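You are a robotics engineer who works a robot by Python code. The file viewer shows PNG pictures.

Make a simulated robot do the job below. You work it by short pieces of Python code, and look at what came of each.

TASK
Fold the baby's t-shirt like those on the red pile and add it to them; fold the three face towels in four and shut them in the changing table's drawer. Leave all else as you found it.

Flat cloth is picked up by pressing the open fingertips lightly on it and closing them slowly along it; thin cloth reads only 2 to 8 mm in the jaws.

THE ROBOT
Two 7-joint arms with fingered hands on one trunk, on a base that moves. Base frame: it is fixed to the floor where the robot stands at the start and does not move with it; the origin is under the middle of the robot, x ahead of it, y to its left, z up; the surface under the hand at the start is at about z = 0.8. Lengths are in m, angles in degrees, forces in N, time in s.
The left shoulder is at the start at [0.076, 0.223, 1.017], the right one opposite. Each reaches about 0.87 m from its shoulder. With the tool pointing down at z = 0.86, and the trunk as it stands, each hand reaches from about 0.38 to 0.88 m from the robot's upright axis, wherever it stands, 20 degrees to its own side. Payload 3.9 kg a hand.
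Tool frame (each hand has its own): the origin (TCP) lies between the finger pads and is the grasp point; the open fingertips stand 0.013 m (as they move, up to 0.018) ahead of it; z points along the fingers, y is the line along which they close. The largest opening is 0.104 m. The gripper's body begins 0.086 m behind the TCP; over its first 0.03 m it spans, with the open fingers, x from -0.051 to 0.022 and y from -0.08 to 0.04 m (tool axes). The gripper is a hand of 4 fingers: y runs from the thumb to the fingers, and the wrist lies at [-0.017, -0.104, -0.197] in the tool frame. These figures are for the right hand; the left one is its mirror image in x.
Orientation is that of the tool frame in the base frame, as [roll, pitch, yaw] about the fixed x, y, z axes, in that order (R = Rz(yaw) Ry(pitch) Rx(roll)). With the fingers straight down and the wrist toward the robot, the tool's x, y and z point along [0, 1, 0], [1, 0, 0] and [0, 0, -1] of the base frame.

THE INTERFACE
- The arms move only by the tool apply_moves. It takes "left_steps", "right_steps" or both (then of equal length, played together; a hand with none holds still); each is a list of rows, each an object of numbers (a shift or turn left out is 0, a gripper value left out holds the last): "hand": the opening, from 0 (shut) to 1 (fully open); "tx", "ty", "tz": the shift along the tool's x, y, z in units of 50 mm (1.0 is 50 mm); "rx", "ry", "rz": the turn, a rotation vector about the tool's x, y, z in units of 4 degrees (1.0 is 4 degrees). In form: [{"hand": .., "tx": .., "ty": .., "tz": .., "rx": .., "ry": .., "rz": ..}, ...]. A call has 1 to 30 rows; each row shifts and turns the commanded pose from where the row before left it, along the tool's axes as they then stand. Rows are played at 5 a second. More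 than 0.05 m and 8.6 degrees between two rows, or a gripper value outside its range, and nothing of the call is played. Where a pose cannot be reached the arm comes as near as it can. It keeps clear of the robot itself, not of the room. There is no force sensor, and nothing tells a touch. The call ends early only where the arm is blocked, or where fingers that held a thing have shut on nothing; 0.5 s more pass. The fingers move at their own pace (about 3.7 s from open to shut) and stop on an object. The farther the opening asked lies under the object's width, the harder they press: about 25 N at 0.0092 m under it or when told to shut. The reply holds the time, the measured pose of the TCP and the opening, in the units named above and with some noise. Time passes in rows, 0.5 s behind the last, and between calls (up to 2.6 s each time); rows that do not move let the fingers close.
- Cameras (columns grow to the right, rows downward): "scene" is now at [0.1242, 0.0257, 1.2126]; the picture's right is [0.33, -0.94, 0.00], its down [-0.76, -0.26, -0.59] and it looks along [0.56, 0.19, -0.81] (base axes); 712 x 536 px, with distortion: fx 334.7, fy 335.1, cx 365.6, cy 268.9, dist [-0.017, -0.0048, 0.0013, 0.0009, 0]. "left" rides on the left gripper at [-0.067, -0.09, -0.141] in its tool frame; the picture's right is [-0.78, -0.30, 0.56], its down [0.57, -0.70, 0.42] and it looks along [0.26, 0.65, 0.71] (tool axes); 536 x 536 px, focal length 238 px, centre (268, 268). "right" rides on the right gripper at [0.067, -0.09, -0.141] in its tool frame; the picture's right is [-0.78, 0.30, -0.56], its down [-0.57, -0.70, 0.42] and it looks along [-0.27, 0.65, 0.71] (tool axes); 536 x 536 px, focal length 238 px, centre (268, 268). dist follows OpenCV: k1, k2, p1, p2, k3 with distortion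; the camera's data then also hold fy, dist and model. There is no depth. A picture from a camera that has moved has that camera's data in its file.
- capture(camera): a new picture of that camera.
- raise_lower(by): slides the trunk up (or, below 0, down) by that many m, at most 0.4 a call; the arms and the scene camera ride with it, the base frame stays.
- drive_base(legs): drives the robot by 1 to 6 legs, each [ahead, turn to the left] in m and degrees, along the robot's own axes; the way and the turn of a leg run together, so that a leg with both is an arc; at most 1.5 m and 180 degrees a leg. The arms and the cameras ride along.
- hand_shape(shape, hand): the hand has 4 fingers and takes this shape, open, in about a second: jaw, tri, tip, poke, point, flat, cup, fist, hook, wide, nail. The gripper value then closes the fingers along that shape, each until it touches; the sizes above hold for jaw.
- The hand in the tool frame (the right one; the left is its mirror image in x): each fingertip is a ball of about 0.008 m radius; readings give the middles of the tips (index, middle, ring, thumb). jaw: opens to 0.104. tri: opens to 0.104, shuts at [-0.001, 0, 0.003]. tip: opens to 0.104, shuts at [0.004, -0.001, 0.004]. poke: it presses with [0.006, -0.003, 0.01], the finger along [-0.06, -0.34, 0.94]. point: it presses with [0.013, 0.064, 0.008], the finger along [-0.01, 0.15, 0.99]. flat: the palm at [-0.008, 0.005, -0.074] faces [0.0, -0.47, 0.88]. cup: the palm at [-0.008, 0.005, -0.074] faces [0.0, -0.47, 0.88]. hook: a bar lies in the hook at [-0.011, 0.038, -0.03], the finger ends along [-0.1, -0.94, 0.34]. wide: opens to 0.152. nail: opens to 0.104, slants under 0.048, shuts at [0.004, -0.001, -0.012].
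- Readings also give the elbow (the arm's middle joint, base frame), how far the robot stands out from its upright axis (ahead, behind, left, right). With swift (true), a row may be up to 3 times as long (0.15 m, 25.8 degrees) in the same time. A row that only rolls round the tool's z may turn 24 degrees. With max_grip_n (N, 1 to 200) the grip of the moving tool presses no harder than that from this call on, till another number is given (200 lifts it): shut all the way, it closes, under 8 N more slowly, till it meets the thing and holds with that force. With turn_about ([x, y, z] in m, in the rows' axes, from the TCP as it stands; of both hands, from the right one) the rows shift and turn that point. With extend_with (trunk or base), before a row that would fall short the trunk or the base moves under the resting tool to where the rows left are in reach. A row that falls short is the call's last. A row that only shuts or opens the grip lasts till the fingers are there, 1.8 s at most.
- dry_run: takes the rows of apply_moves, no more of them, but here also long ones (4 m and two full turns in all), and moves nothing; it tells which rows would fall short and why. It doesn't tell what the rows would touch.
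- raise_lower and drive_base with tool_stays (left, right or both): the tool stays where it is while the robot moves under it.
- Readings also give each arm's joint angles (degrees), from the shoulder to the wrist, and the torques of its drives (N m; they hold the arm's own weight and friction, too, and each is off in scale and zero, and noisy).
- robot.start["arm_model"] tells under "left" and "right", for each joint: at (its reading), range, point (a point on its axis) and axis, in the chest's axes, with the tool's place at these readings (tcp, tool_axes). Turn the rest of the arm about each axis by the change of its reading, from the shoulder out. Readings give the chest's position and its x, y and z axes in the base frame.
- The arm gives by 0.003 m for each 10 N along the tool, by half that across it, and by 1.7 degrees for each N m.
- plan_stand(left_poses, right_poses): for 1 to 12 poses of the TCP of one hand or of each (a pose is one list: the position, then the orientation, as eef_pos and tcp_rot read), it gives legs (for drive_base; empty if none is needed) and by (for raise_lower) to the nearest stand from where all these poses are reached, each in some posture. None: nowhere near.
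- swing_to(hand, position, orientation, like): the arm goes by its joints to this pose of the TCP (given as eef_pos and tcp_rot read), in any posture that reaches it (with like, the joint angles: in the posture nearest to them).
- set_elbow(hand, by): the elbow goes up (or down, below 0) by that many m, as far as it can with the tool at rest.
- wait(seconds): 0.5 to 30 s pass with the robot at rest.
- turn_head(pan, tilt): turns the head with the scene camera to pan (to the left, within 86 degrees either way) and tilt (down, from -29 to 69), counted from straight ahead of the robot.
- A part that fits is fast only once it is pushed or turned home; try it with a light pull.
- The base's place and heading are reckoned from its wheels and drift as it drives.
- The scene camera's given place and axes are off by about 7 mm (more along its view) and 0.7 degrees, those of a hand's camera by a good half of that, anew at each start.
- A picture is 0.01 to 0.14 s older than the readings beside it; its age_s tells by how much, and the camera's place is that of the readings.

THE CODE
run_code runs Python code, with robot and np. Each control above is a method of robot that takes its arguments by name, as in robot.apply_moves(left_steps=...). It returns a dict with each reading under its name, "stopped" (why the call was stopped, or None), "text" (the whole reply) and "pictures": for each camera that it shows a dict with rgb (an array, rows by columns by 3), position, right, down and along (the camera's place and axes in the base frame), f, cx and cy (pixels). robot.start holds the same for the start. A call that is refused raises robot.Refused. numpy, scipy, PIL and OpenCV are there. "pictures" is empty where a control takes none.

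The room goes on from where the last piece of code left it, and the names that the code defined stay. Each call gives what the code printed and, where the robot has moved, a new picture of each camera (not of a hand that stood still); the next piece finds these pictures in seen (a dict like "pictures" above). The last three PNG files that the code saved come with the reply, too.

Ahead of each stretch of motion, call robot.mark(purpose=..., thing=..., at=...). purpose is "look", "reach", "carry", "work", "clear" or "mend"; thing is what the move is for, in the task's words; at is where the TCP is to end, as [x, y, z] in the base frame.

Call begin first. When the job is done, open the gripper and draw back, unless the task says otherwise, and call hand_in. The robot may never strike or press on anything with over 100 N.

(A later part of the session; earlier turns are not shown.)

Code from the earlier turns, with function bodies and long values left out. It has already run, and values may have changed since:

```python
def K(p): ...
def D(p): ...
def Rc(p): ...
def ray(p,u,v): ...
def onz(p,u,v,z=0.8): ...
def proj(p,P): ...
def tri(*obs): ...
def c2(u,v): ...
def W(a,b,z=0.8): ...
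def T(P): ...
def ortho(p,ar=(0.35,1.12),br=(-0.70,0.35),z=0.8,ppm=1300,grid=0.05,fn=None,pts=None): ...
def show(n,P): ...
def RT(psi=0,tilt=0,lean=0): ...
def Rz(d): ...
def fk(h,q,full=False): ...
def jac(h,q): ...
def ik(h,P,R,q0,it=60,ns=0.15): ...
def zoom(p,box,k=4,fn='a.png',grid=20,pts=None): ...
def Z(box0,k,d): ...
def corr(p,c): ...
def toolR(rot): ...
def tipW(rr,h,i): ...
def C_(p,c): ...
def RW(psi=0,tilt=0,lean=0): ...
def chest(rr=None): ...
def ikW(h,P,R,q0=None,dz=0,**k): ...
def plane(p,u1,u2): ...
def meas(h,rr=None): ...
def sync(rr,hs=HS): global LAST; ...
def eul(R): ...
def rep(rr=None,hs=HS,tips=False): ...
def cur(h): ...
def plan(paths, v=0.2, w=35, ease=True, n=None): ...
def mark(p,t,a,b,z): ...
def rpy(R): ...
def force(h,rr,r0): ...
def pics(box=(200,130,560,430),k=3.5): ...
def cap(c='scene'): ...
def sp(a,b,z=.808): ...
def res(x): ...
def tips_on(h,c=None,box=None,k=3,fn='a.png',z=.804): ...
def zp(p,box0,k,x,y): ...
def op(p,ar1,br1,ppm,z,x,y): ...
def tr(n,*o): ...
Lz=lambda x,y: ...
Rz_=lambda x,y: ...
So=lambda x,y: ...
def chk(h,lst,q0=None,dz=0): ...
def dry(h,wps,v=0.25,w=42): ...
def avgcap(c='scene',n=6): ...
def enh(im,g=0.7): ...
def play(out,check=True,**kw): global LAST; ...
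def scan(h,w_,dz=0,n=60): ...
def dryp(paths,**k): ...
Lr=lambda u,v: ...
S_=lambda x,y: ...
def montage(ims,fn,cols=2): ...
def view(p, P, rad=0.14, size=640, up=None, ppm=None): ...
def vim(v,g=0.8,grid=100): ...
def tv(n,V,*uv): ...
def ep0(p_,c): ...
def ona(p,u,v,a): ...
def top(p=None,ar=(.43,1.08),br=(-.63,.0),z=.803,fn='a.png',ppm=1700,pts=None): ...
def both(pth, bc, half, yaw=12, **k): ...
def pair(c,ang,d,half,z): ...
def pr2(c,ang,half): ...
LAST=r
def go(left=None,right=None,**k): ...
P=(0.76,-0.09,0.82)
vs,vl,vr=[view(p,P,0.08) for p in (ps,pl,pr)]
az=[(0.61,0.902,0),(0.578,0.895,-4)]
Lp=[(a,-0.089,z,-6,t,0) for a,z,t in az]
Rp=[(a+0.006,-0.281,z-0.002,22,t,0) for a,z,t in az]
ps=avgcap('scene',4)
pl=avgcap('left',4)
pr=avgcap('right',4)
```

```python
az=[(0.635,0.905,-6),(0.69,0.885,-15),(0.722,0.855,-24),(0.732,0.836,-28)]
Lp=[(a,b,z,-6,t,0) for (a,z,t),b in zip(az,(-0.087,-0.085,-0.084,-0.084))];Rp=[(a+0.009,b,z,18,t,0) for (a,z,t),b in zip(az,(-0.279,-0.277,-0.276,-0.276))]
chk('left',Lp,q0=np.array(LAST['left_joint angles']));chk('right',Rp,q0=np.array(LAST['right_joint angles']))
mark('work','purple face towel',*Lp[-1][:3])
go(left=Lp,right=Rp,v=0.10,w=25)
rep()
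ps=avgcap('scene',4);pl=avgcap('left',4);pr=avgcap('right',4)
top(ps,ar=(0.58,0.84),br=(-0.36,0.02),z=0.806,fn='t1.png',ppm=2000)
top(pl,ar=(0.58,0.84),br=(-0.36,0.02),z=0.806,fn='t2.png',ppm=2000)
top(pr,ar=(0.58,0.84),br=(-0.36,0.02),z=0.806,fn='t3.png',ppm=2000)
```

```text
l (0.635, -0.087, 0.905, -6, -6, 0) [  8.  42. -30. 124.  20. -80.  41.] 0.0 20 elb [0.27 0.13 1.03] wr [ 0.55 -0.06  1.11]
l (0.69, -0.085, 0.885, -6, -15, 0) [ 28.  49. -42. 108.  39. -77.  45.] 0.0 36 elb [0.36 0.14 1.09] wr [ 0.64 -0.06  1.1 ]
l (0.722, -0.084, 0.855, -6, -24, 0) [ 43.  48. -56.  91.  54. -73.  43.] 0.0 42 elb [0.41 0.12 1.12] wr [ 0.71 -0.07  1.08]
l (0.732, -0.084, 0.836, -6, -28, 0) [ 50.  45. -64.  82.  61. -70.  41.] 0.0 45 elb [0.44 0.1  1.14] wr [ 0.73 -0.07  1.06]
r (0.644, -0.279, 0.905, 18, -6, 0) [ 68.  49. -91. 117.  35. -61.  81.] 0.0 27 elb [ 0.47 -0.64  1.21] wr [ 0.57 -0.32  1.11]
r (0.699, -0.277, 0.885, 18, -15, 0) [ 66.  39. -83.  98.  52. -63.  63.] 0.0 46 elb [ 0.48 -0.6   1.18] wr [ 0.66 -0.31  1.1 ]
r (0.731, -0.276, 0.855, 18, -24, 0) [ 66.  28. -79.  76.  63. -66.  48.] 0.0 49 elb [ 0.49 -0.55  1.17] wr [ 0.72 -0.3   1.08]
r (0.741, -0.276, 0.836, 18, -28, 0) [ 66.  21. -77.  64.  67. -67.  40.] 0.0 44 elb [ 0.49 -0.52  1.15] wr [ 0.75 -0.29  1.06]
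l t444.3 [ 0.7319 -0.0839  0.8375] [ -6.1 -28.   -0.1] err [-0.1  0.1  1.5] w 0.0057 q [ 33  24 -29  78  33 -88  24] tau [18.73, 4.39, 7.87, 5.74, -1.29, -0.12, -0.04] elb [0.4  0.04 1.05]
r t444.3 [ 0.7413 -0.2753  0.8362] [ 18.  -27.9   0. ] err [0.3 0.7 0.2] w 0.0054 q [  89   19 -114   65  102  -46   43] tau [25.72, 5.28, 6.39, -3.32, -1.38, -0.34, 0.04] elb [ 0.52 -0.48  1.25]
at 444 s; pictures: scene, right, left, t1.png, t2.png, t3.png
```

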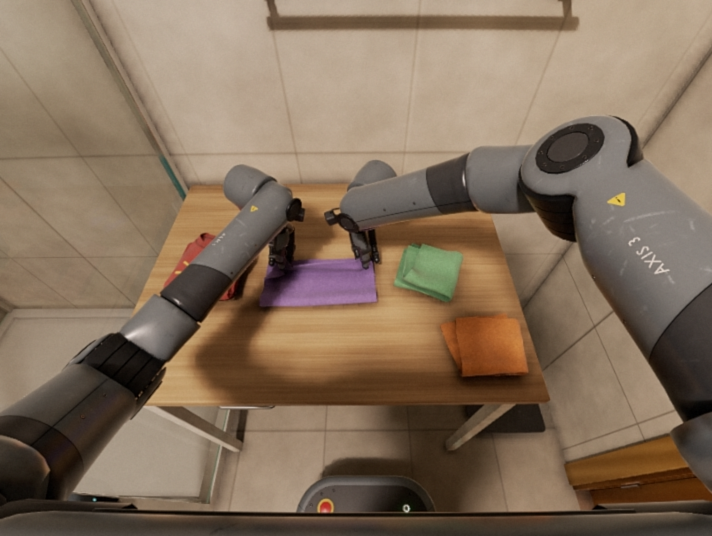

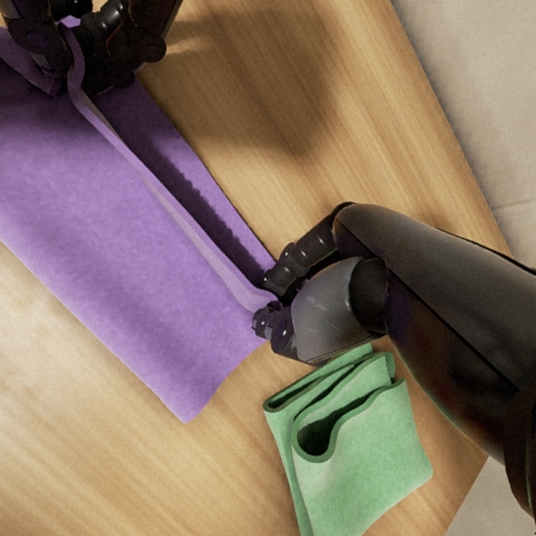

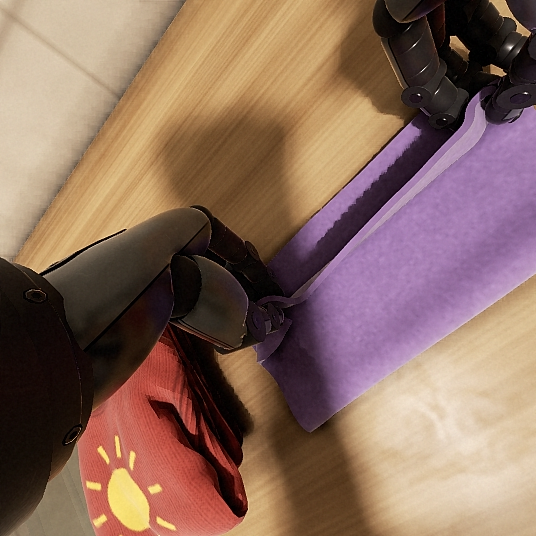

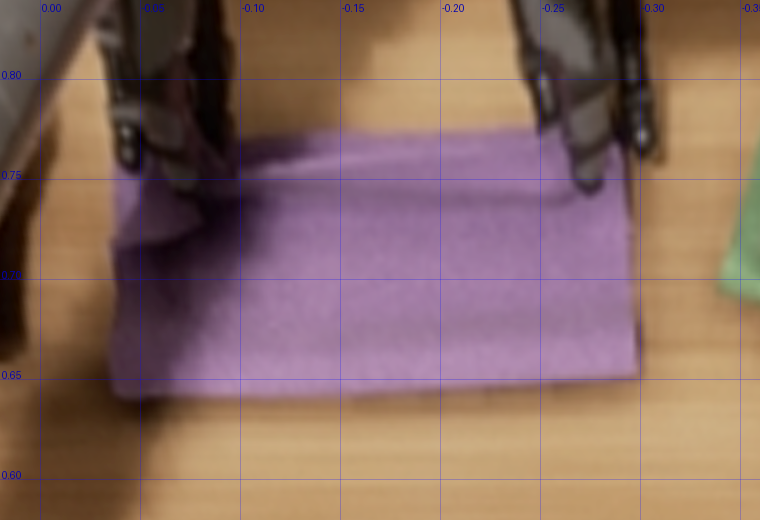

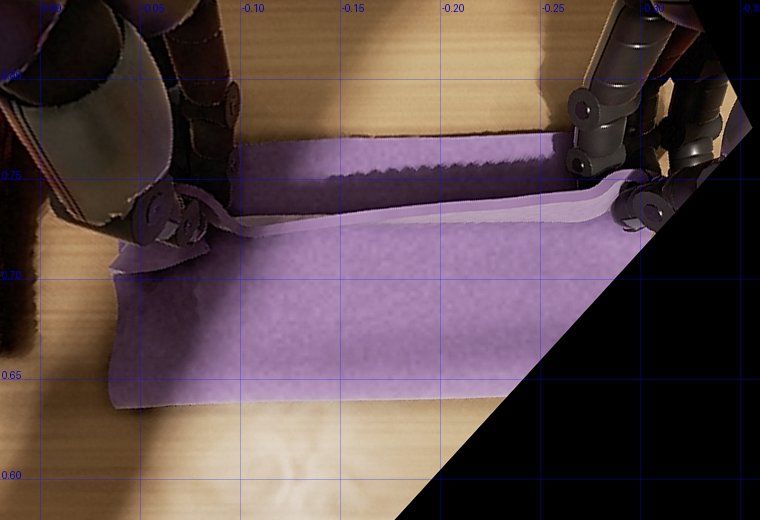

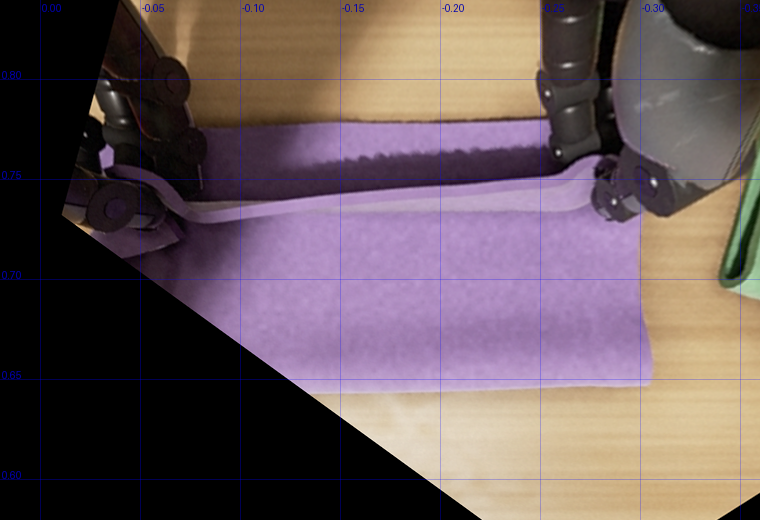

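```python
mark('work','purple face towel',0.748,-0.084,0.83)
go(left=[(0.748,-0.084,0.829,-6,-28,0)],right=[(0.749,-0.276,0.830,18,-28,0)],v=0.04)
mark('clear','purple face towel',0.82,-0.07,0.92)
go(left=[(0.750,-0.084,0.830,-6,-28,0,0.14)],right=[(0.751,-0.276,0.831,18,-28,0,0.14)],n=3,ease=False)
Lp=[(0.772,-0.078,0.832,-4,-18,0,0.32),(0.803,-0.068,0.829,-2,-4,0,0.38),(0.83,-0.066,0.84,-2,2,0,0.42),(0.835,-0.06,0.90,-4,4,0,0.42),(0.80,-0.05,0.95,-8,6,0,0.42)]
Rp=[(0.773,-0.275,0.833,18,-18,0,0.32),(0.803,-0.272,0.830,18,-4,0,0.38),(0.826,-0.27,0.84,20,2,0,0.42),(0.81,-0.285,0.89,36,4,0,0.44),(0.73,-0.31,0.90,66,6,-3,0.46)]
go(left=Lp,right=Rp,v=0.11,w=35)
rep()
ps=avgcap('scene',6);pl=avgcap('left',4);pr=avgcap('right',4)
top(ps,ar=(0.58,0.84),br=(-0.36,0.02),z=0.806,fn='t1.png',ppm=2000)
P=(0.71,-0.16,0.81)
montage([vim(view(p,P,0.16)) for p in (ps,pl,pr)],'m.png',cols=3)
```

```text
l t450.2 [ 0.8    -0.0494  0.9501] [-7.7  5.9 -0.3] err [0.  0.6 0.1] w 0.0423 q [ 25  34 -22  98  25 -66  26] tau [18.21, 4.04, 9.4, 6.22, -0.79, 0.44, 0.1] elb [0.36 0.09 1.05]
r t450.2 [ 0.7302 -0.3102  0.8996] [66.3  6.  -3.1] err [ 0.2 -0.2 -0.4] w 0.0471 q [  91   48 -125   92   25    7   64] tau [23.66, 3.6, 10.72, -1.58, 0.02, 0.32, 0.19] elb [ 0.48 -0.62  1.3 ]
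at 450 s; pictures: scene, right, left, t1.png, m.png
```

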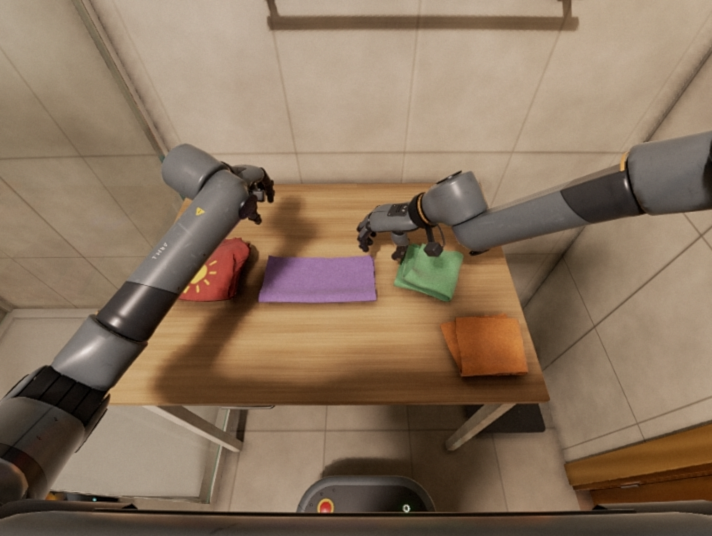

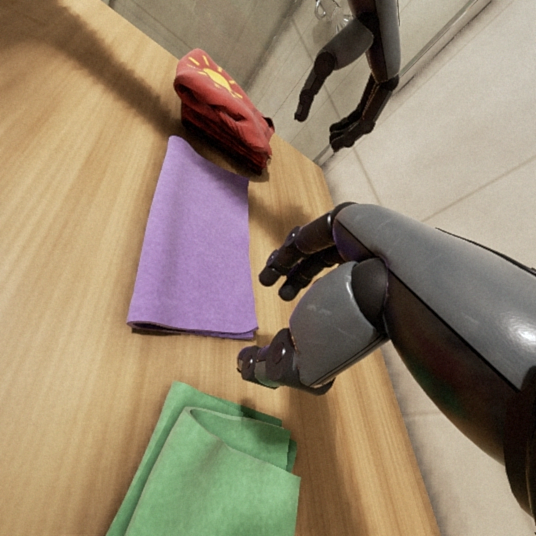

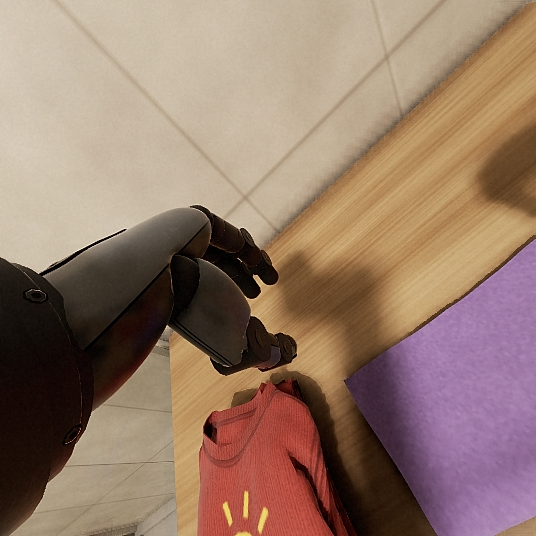

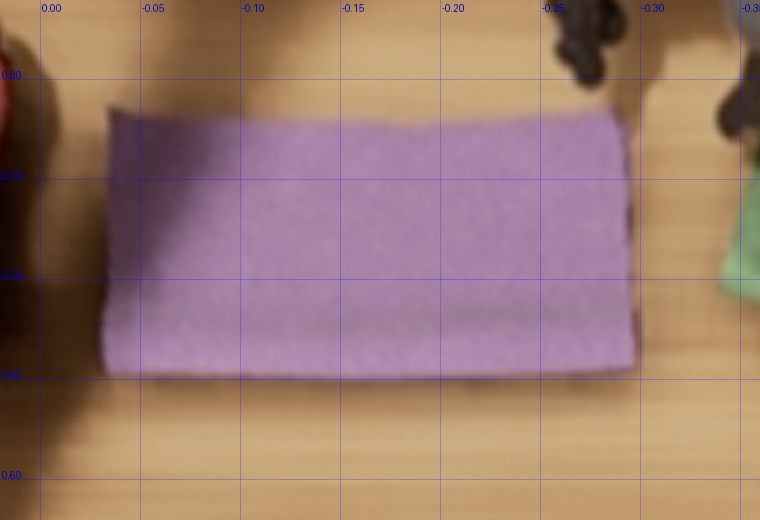

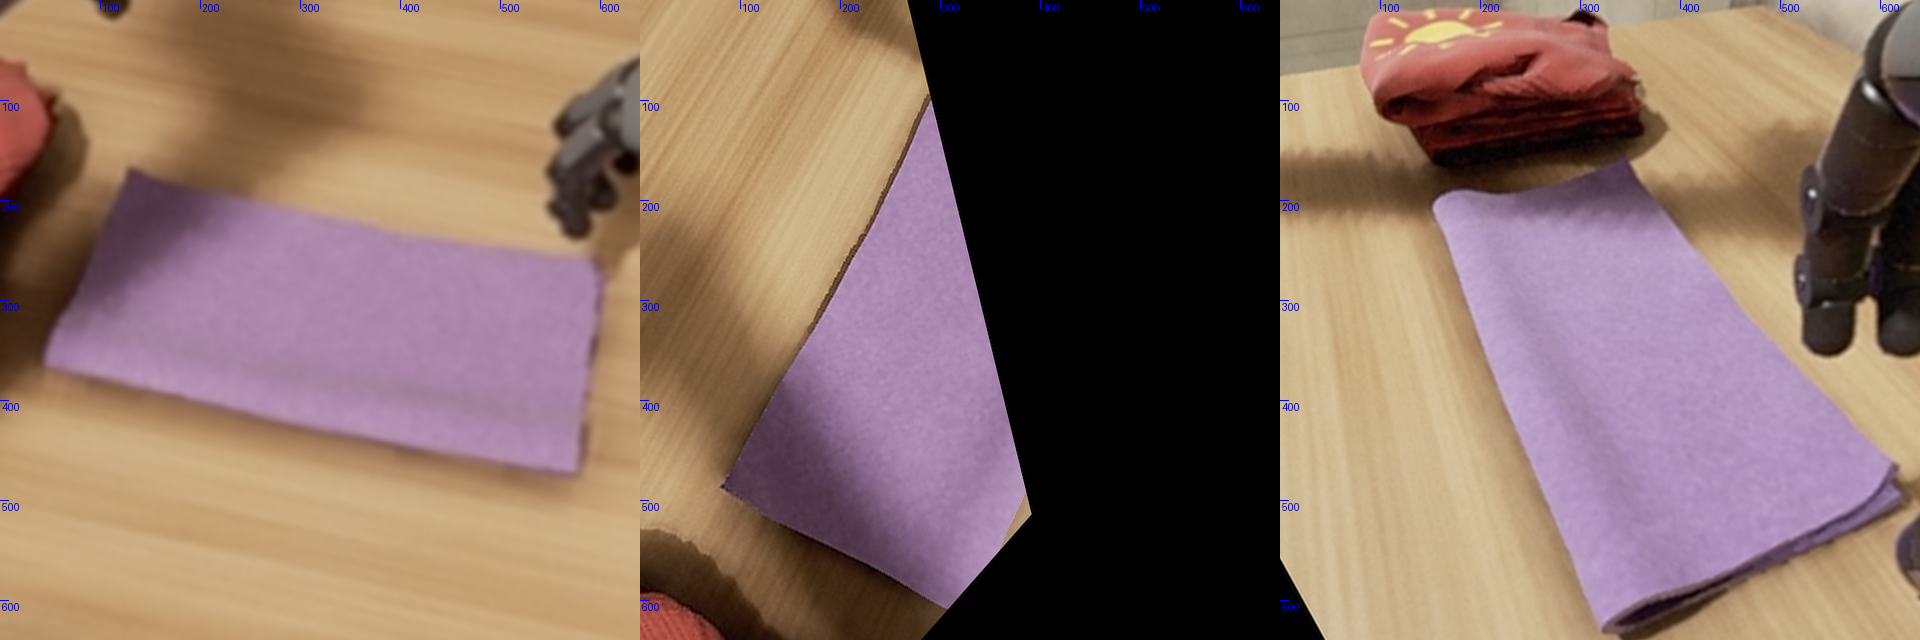

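```python
c=np.array([0.711,-0.054])
Lp=[(0.755,-0.075,0.93,-50,5,2,0.44),(0.713,-0.064,0.885,-88,4,0,0.44),(0.711,-0.056,0.845,-90,4,0,0.44),(*c,0.8140,-90,4,0,0.44)]
Rp=[(0.70,-0.42,0.93,50,6,-2,0.46),(0.68,-0.50,0.94,36,6,0,0.46),(0.675,-0.515,0.94,32,6,0,0.46),(0.67,-0.52,0.94,30,6,0,0.46)]
chk('left',Lp,q0=np.array(LAST['left_joint angles']));chk('right',Rp,q0=np.array(LAST['right_joint angles']))
mark('reach','purple face towel',*c,0.814)
go(left=Lp,right=Rp,v=0.12,w=40)
rep()
p1=avgcap('left',3);p0=avgcap('scene',3)
P=(*c,0.83)
montage([vim(view(p,P,0.09)) for p in (p1,p0)],'m.png',cols=2)
```

```text
l (0.755, -0.075, 0.93, -50, 5, 2, 0.44) [ 27.  49. -28. 100.  66. -58. -18.] 0.0 44 elb [0.36 0.15 1.09] wr [0.68 0.02 1.12]
l (0.713, -0.064, 0.885, -88, 4, 0, 0.44) [ 35.  49. -33.  84.  96. -73. -66.] 0.0 42 elb [0.39 0.14 1.11] wr [0.73 0.05 1.07]
l (0.711, -0.056, 0.845, -90, 4, 0, 0.44) [ 35.  47. -35.  78.  96. -73. -73.] 0.0 42 elb [0.39 0.13 1.1 ] wr [0.73 0.06 1.03]
l (np.float64(0.711), np.float64(-0.054), 0.814, -90, 4, 0, 0.44) [ 34.  43. -36.  73.  95. -72. -77.] 0.0 43 elb [0.39 0.12 1.09] wr [0.73 0.06 1.  ]
r (0.7, -0.42, 0.93, 50, 6, -2, 0.46) [  83.   73. -114.  114.   46.  -10.   41.] 0.0 30 elb [ 0.4  -0.72  1.31] wr [ 0.63 -0.52  1.11]
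r (0.68, -0.5, 0.94, 36, 6, 0, 0.46) [ 57.  88. -86. 121.  50. -19.  36.] 0.0 23 elb [ 0.33 -0.76  1.28] wr [ 0.59 -0.59  1.12]
r (0.675, -0.515, 0.94, 32, 6, 0, 0.46) [ 46.  89. -75. 123.  47. -22.  39.] 0.0 21 elb [ 0.31 -0.77  1.27] wr [ 0.58 -0.6   1.12]
r (0.67, -0.52, 0.94, 30, 6, 0, 0.46) [ 40.  89. -69. 124.  45. -24.  41.] 0.0 20 elb [ 0.3  -0.77  1.26] wr [ 0.57 -0.6   1.12]
l t454.2 [ 0.7112 -0.0543  0.8178] [-89.9   4.3   0.1] err [ 0.2 -0.3  3.8] w 0.0459 q [ 31  39 -28  72  88 -77 -77] tau [14.67, 5.1, 6.34, 3.91, -0.34, 0.06, -0.06] elb [0.38 0.1  1.08]
r t454.2 [ 0.6701 -0.5205  0.9404] [30.   6.1 -0.3] err [ 0.1 -0.5  0.4] w 0.0471 q [  79   90 -116  120   18  -12   73] tau [15.28, 3.08, 11.16, 0.28, -0.5, 0.21, 0.1] elb [ 0.33 -0.76  1.32]
at 454 s; pictures: scene, right, left, m.png
```

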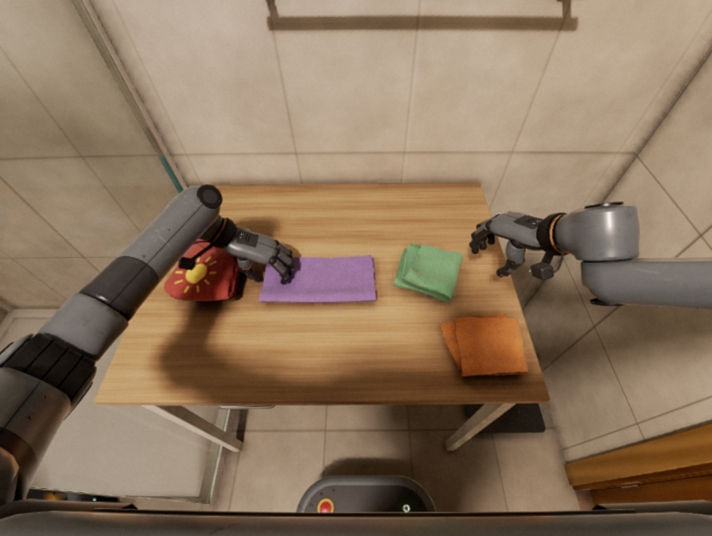

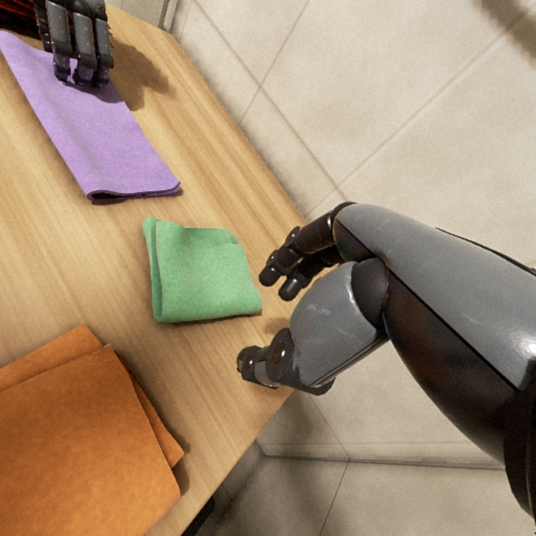

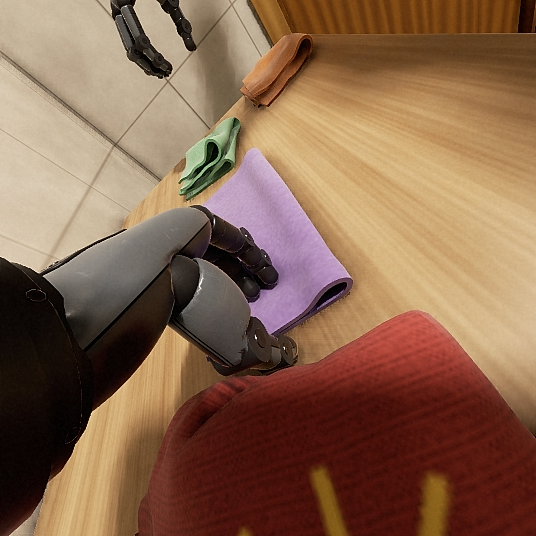

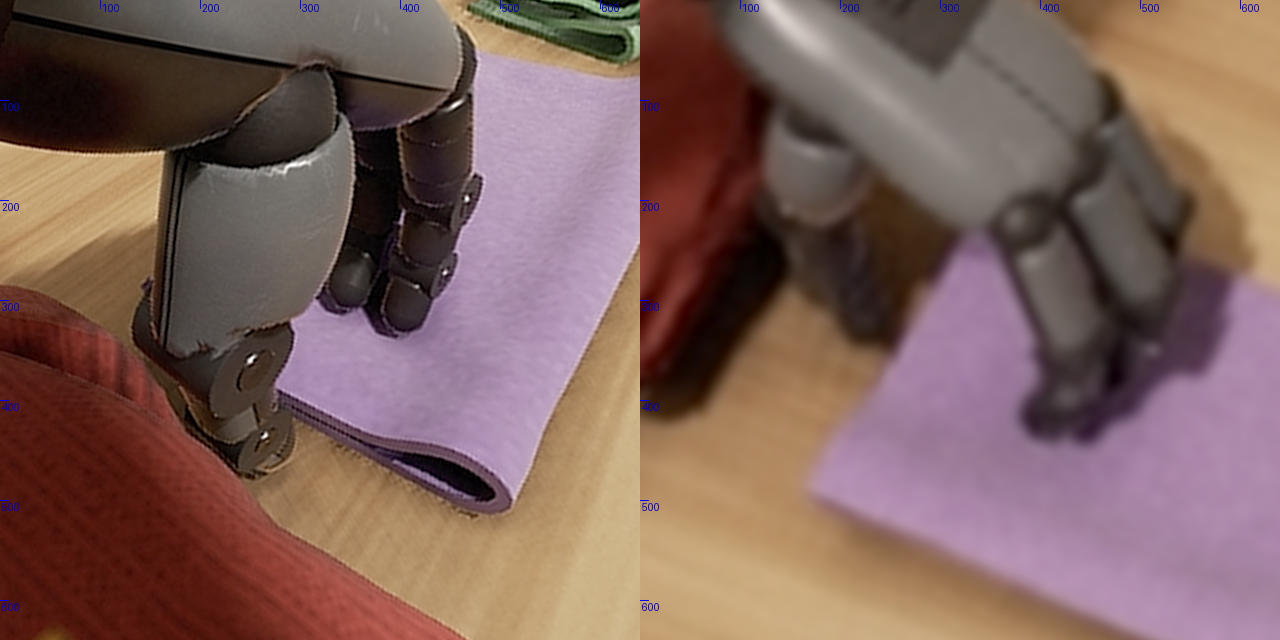

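```python
go(left=[(0.711,-0.060,0.8135,-90,8,0,0.0)],n=9,ease=False,max_grip_n=18)
rep(hs=('left',))
p1=avgcap('left',3)
mark('work','purple face towel',0.711,-0.135,0.897)
go(left=[(0.711,-0.072,0.85,-90,4,2),(0.711,-0.135,0.897,-90,-6,5)],v=0.09)
rep(hs=('left',))
ps=avgcap('scene',3);pl=avgcap('left',3);pr=avgcap('right',3)
P=(0.711,-0.15,0.85)
montage([vim(view(p1,(0.711,-0.06,0.83),0.09))]+[vim(view(p,P,0.13)) for p in (ps,pl)],'m.png',cols=3)
top(ps,ar=(0.58,0.84),br=(-0.36,0.02),z=0.806,fn='t1.png',ppm=2000)
```

```text
l t456.5 [ 0.7115 -0.0597  0.8181] [-90.3   8.3   0.3] err [0.5 0.3 4.6] w 0.0132 q [ 31  38 -26  70  91 -78 -80] tau [14.74, 4.84, 5.51, 3.32, -0.22, -0.18, 0.04] elb [0.38 0.1  1.07]
l t458.5 [ 0.7116 -0.1354  0.8982] [-89.7  -6.1   5.3] err [ 0.6 -0.4  1.2] w 0.0072 q [ 34  40 -34  95  73 -77 -52] tau [18.24, 3.74, 10.45, 4.66, -0.21, 0.22, -0.01] elb [0.39 0.1  1.08]
at 459 s; pictures: scene, left, m.png, t1.png
```

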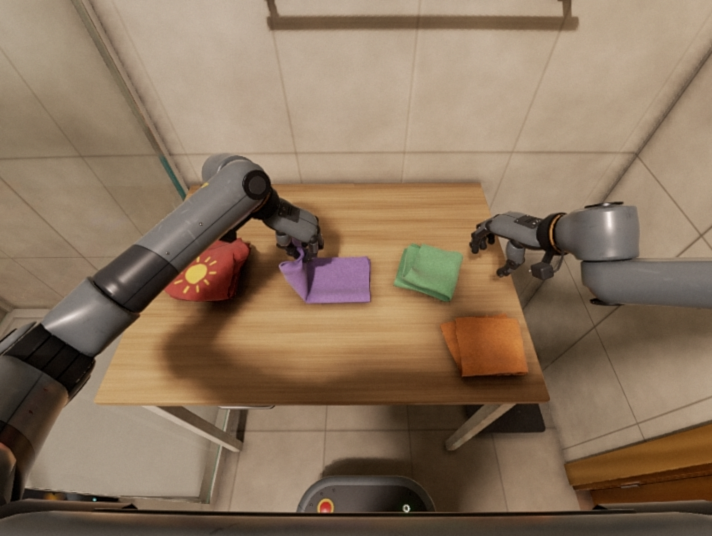

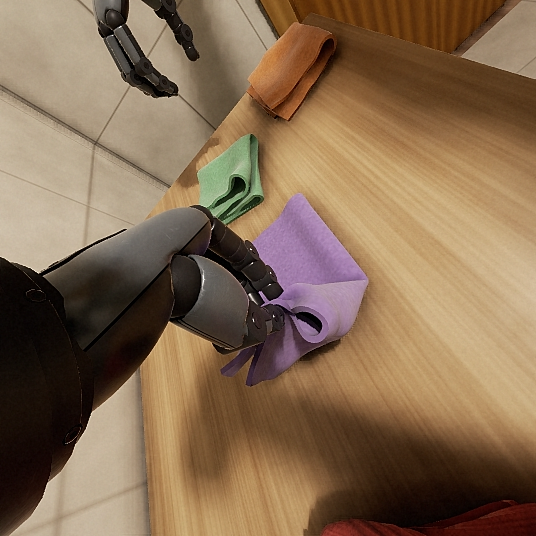

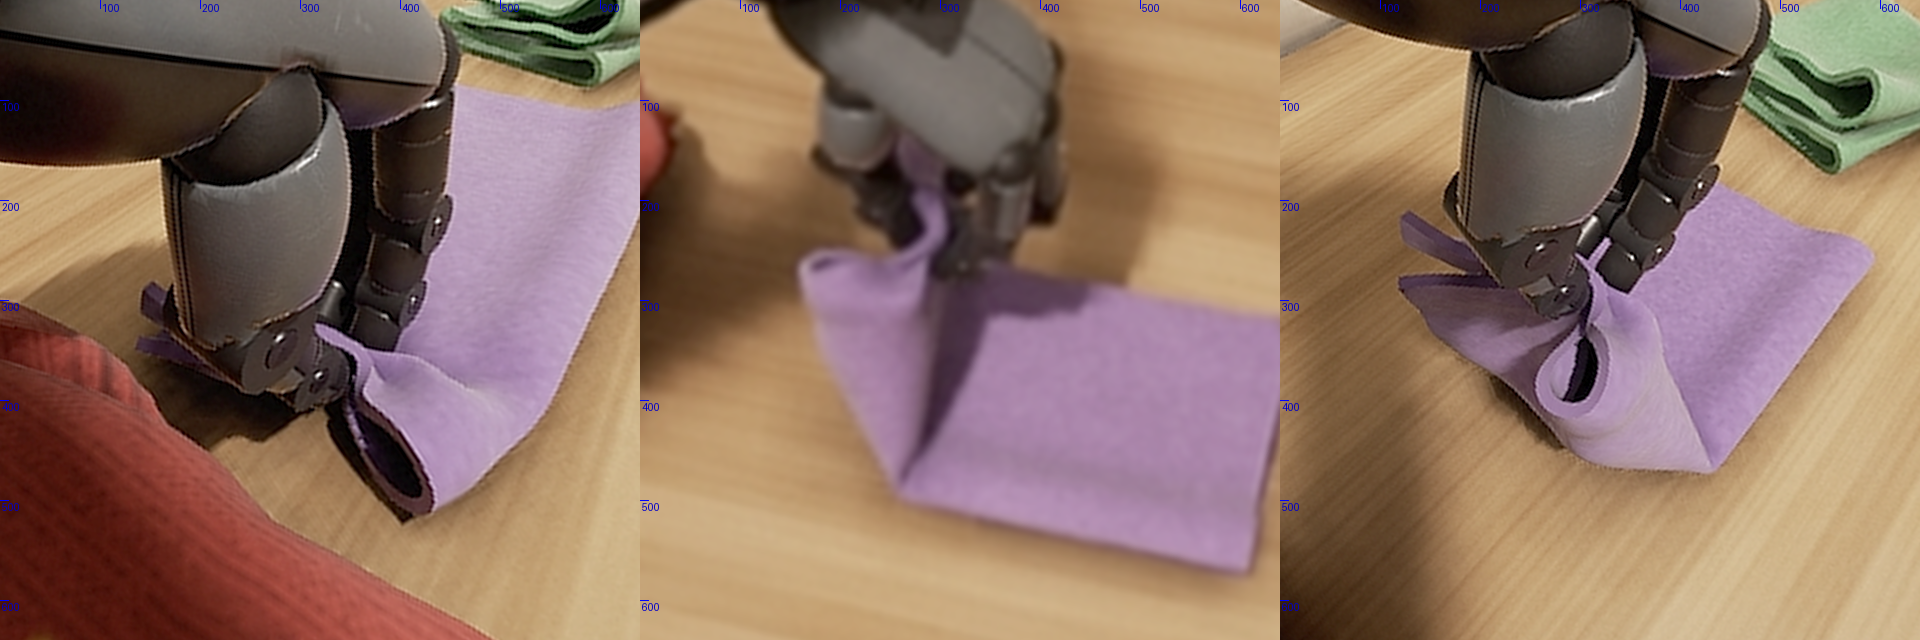

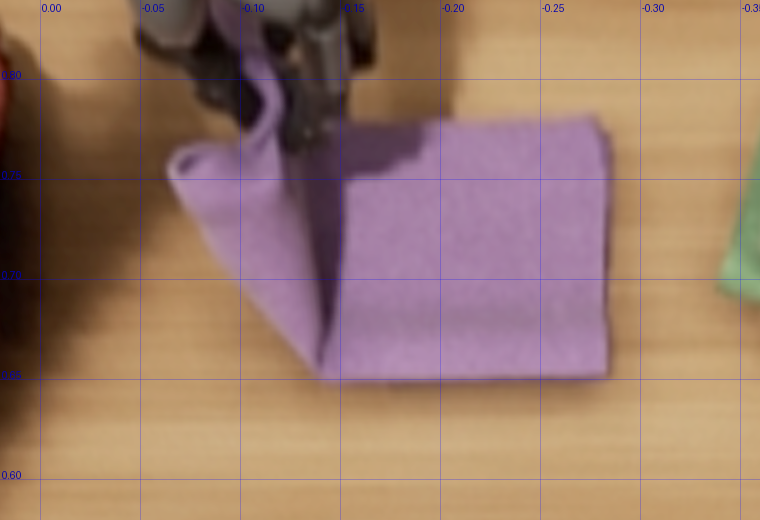

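```python
pth=[(0.711,-0.18,0.893,-90,-16,6),(0.711,-0.225,0.865,-90,-27,6),(0.711,-0.245,0.841,-90,-34,6)]
chk('left',pth,q0=np.array(LAST['left_joint angles']))
mark('work','purple face towel',*pth[-1][:3])
go(left=pth,v=0.08,w=30)
rep(hs=('left',))
ps=avgcap('scene',4);pl=avgcap('left',4);pr=avgcap('right',3)
P=(0.711,-0.23,0.83)
montage([vim(view(p,P,0.11)) for p in (ps,pl,pr)],'m.png',cols=3)
top(ps,ar=(0.58,0.84),br=(-0.36,-0.08),z=0.808,fn='t1.png',ppm=2200)
top(pl,ar=(0.58,0.84),br=(-0.36,-0.08),z=0.808,fn='t2.png',ppm=2200)
```

```text
l (0.711, -0.18, 0.893, -90, -16, 6) [ 48.  42. -54.  95.  71. -71. -40.] 0.0 44 elb [0.44 0.09 1.13] wr [ 0.71 -0.13  1.11]
l (0.711, -0.225, 0.865, -90, -27, 6) [ 59.  33. -70.  86.  68. -71. -30.] 0.0 44 elb [0.48 0.04 1.15] wr [ 0.71 -0.22  1.09]
l (0.711, -0.245, 0.841, -90, -34, 6) [ 64.  25. -78.  77.  67. -71. -27.] 0.0 44 elb [ 0.49 -0.01  1.15] wr [ 0.71 -0.27  1.06]
l t461.2 [ 0.7113 -0.2454  0.8417] [-89.7 -33.7   6.1] err [ 0.3 -0.4  0.7] w 0.0063 q [ 51  18 -59  75  50 -82 -34] tau [20.29, 0.99, 9.54, 4.35, -0.65, 0.11, -0.01] elb [ 0.46 -0.02  1.09]
at 461 s; pictures: scene, left, m.png, t1.png, t2.png
```

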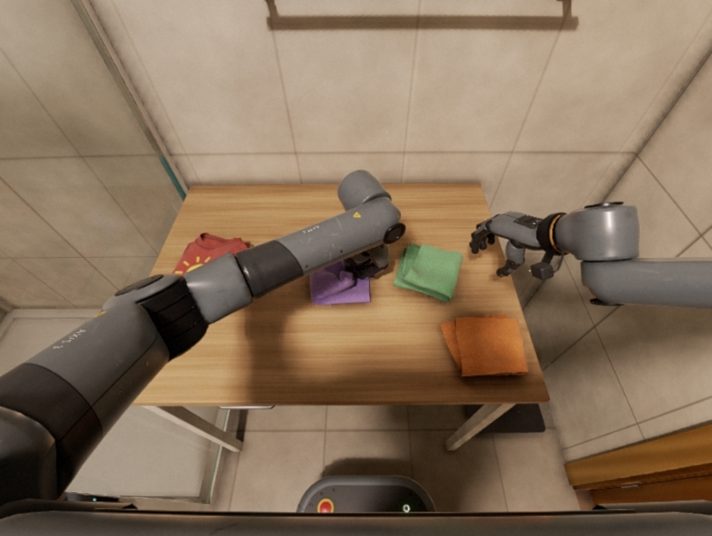

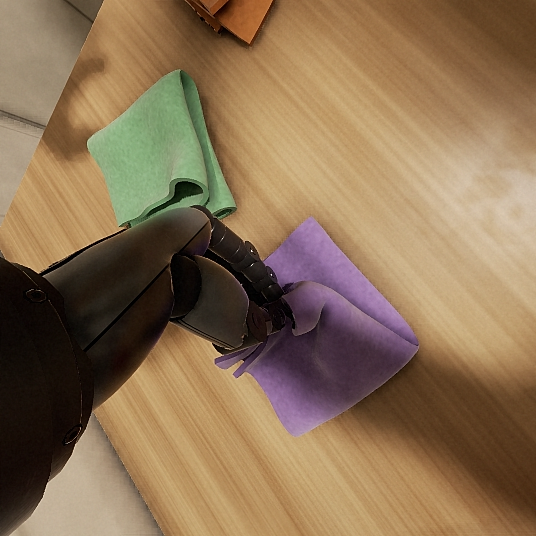

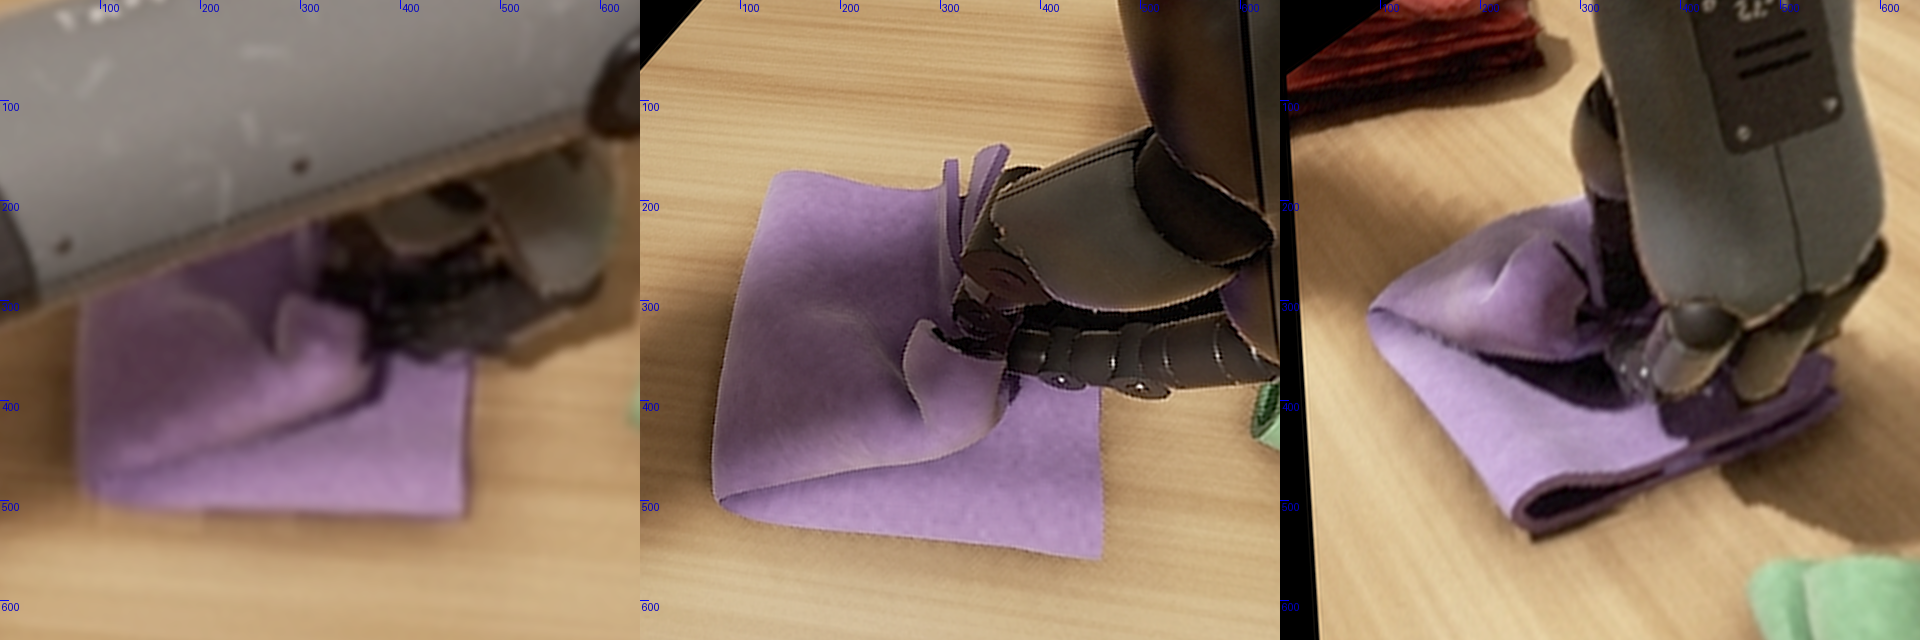

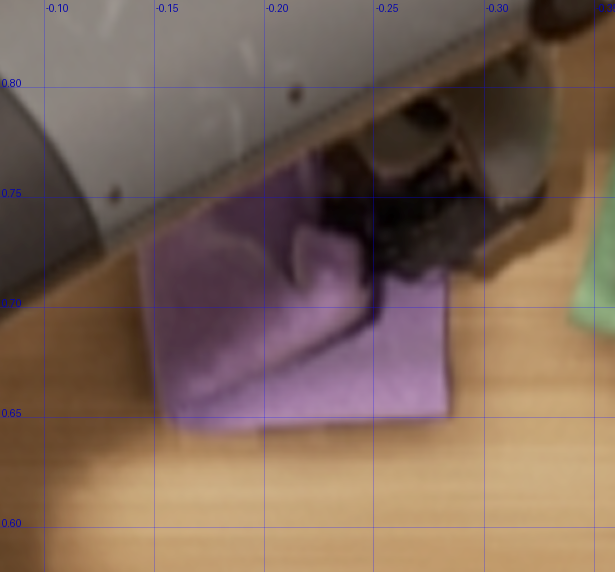

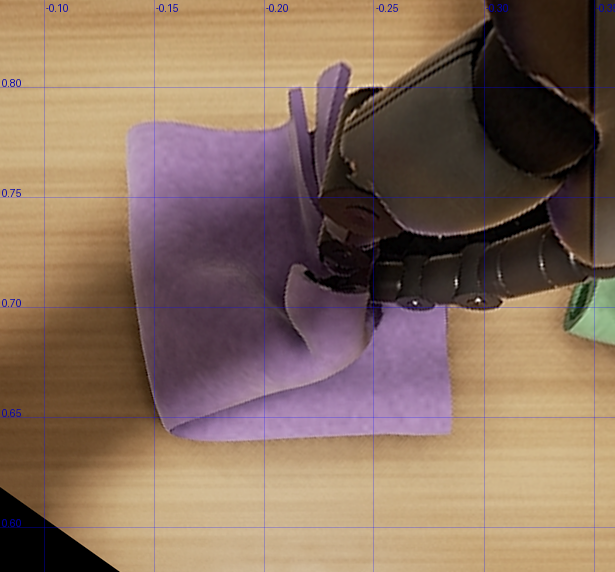

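```python
mark('work','purple face towel',0.705,-0.262,0.839)
go(left=[(0.705,-0.262,0.839,-90,-34,6)],v=0.04)
p1=avgcap('left',3)
mark('clear','purple face towel',0.70,-0.30,0.92)
go(left=[(0.705,-0.264,0.839,-90,-34,6,0.14)],n=3,ease=False)
pth=[(0.705,-0.283,0.841,-90,-22,6,0.30),(0.705,-0.302,0.843,-90,-4,6,0.32),(0.705,-0.31,0.865,-88,4,6,0.34),(0.68,-0.25,0.93,-55,6,3,0.42),(0.66,-0.17,0.95,-22,6,0,0.45)]
go(left=pth,v=0.11,w=35)
rep(hs=('left',))
ps=avgcap('scene',4);pl=avgcap('left',4);pr=avgcap('right',3)
P=(0.711,-0.22,0.82)
montage([vim(view(p,P,0.11)) for p in (ps,pl,pr)],'m.png',cols=3)
top(p1,ar=(0.58,0.84),br=(-0.36,-0.08),z=0.808,fn='t2.png',ppm=2200)
```

```text
l t467.9 [ 0.6602 -0.1697  0.9503] [-22.    6.3  -0.2] err [0.2 0.3 0.3] w 0.0453 q [  9  29 -31 125  15 -74  25] tau [12.57, 0.5, 6.26, 6.79, -0.9, 0.44, 0.02] elb [0.28 0.08 1.  ]
at 468 s; pictures: scene, left, m.png, t2.png
```

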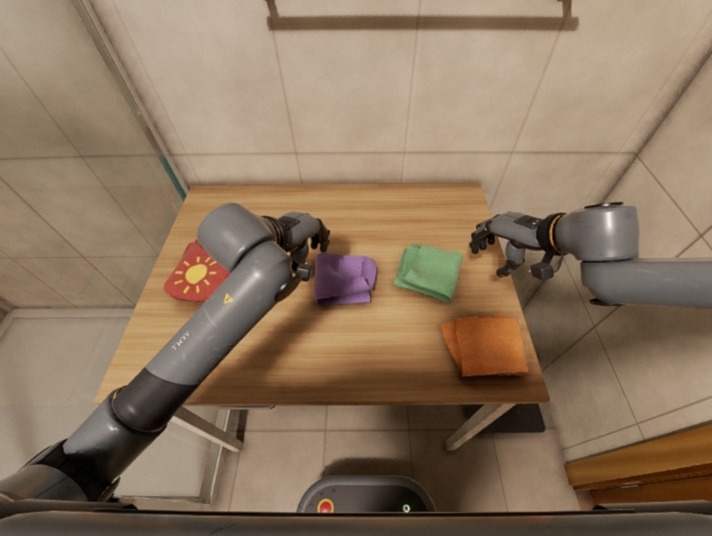

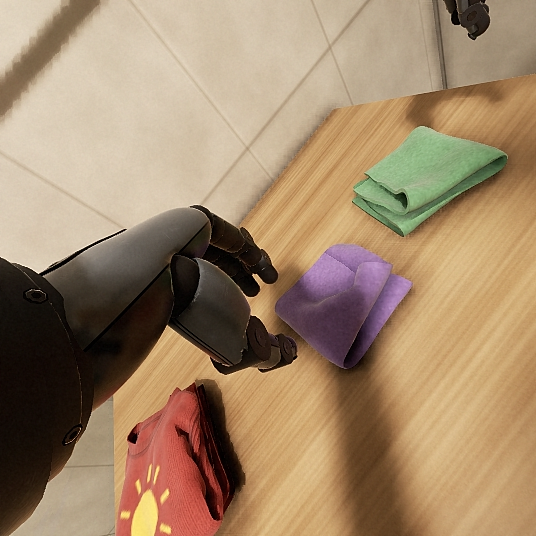

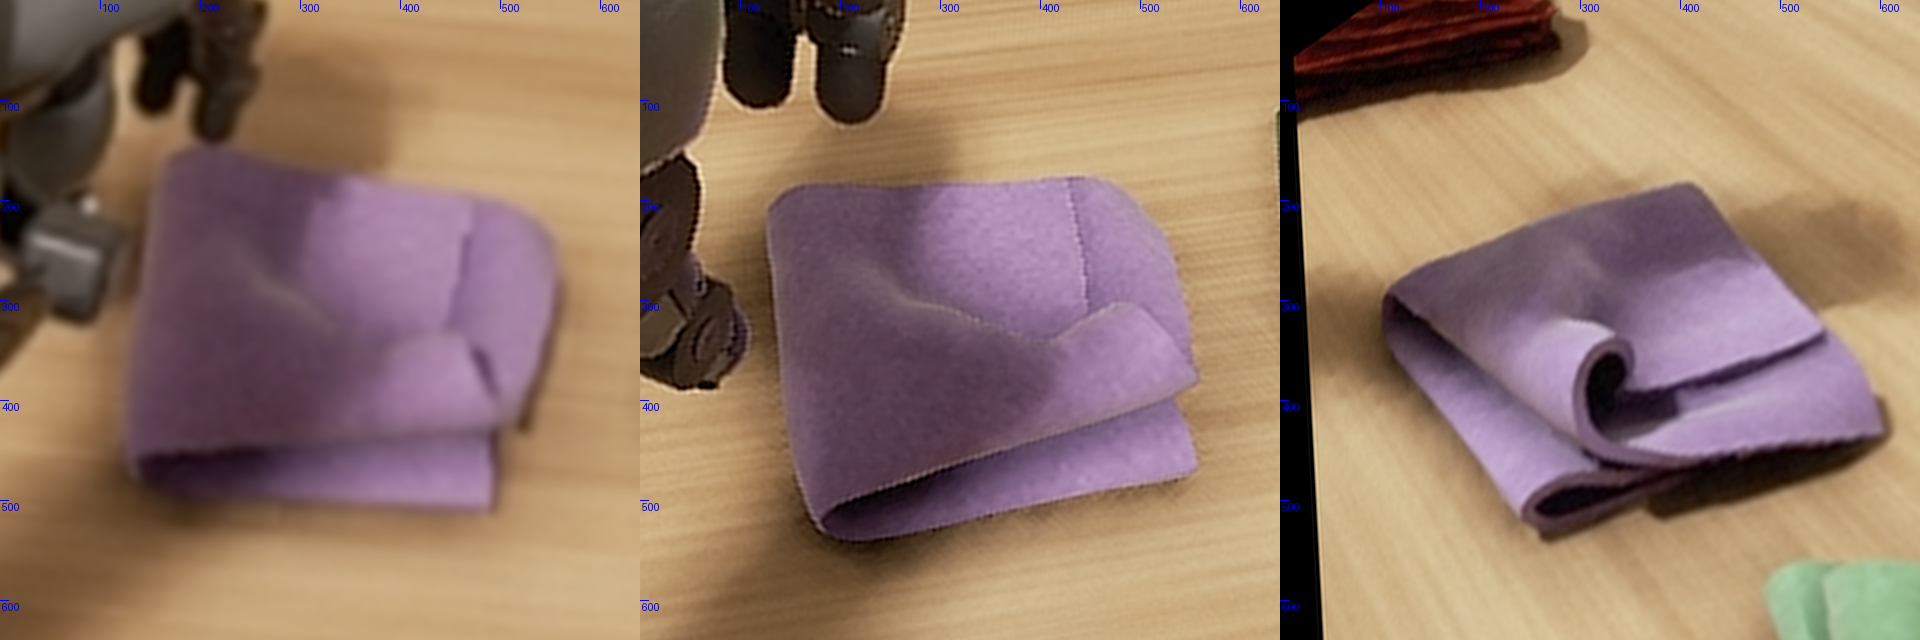

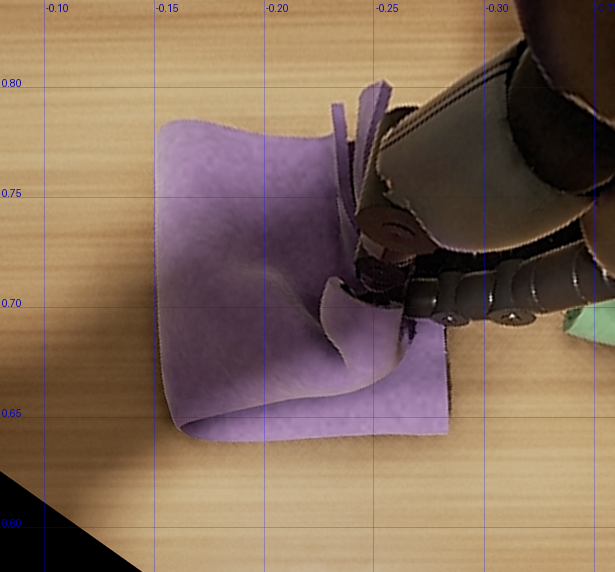

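```python
ps=avgcap('scene',8);pl=avgcap('left',6);pr=avgcap('right',6)
top(ps,ar=(0.44,0.86),br=(-0.63,0.22),z=0.815,fn='t1.png',ppm=1700)
P=(0.55,-0.52,0.815)
ims=[vim(view(p,P,0.10)) for p in (ps,pr)]
P=(0.73,0.08,0.85)
ims+=[vim(view(p,P,0.13)) for p in (pl,pr)]
montage(ims,'m.png',cols=2)
```

```text
at 468 s; pictures: t1.png, m.png
```

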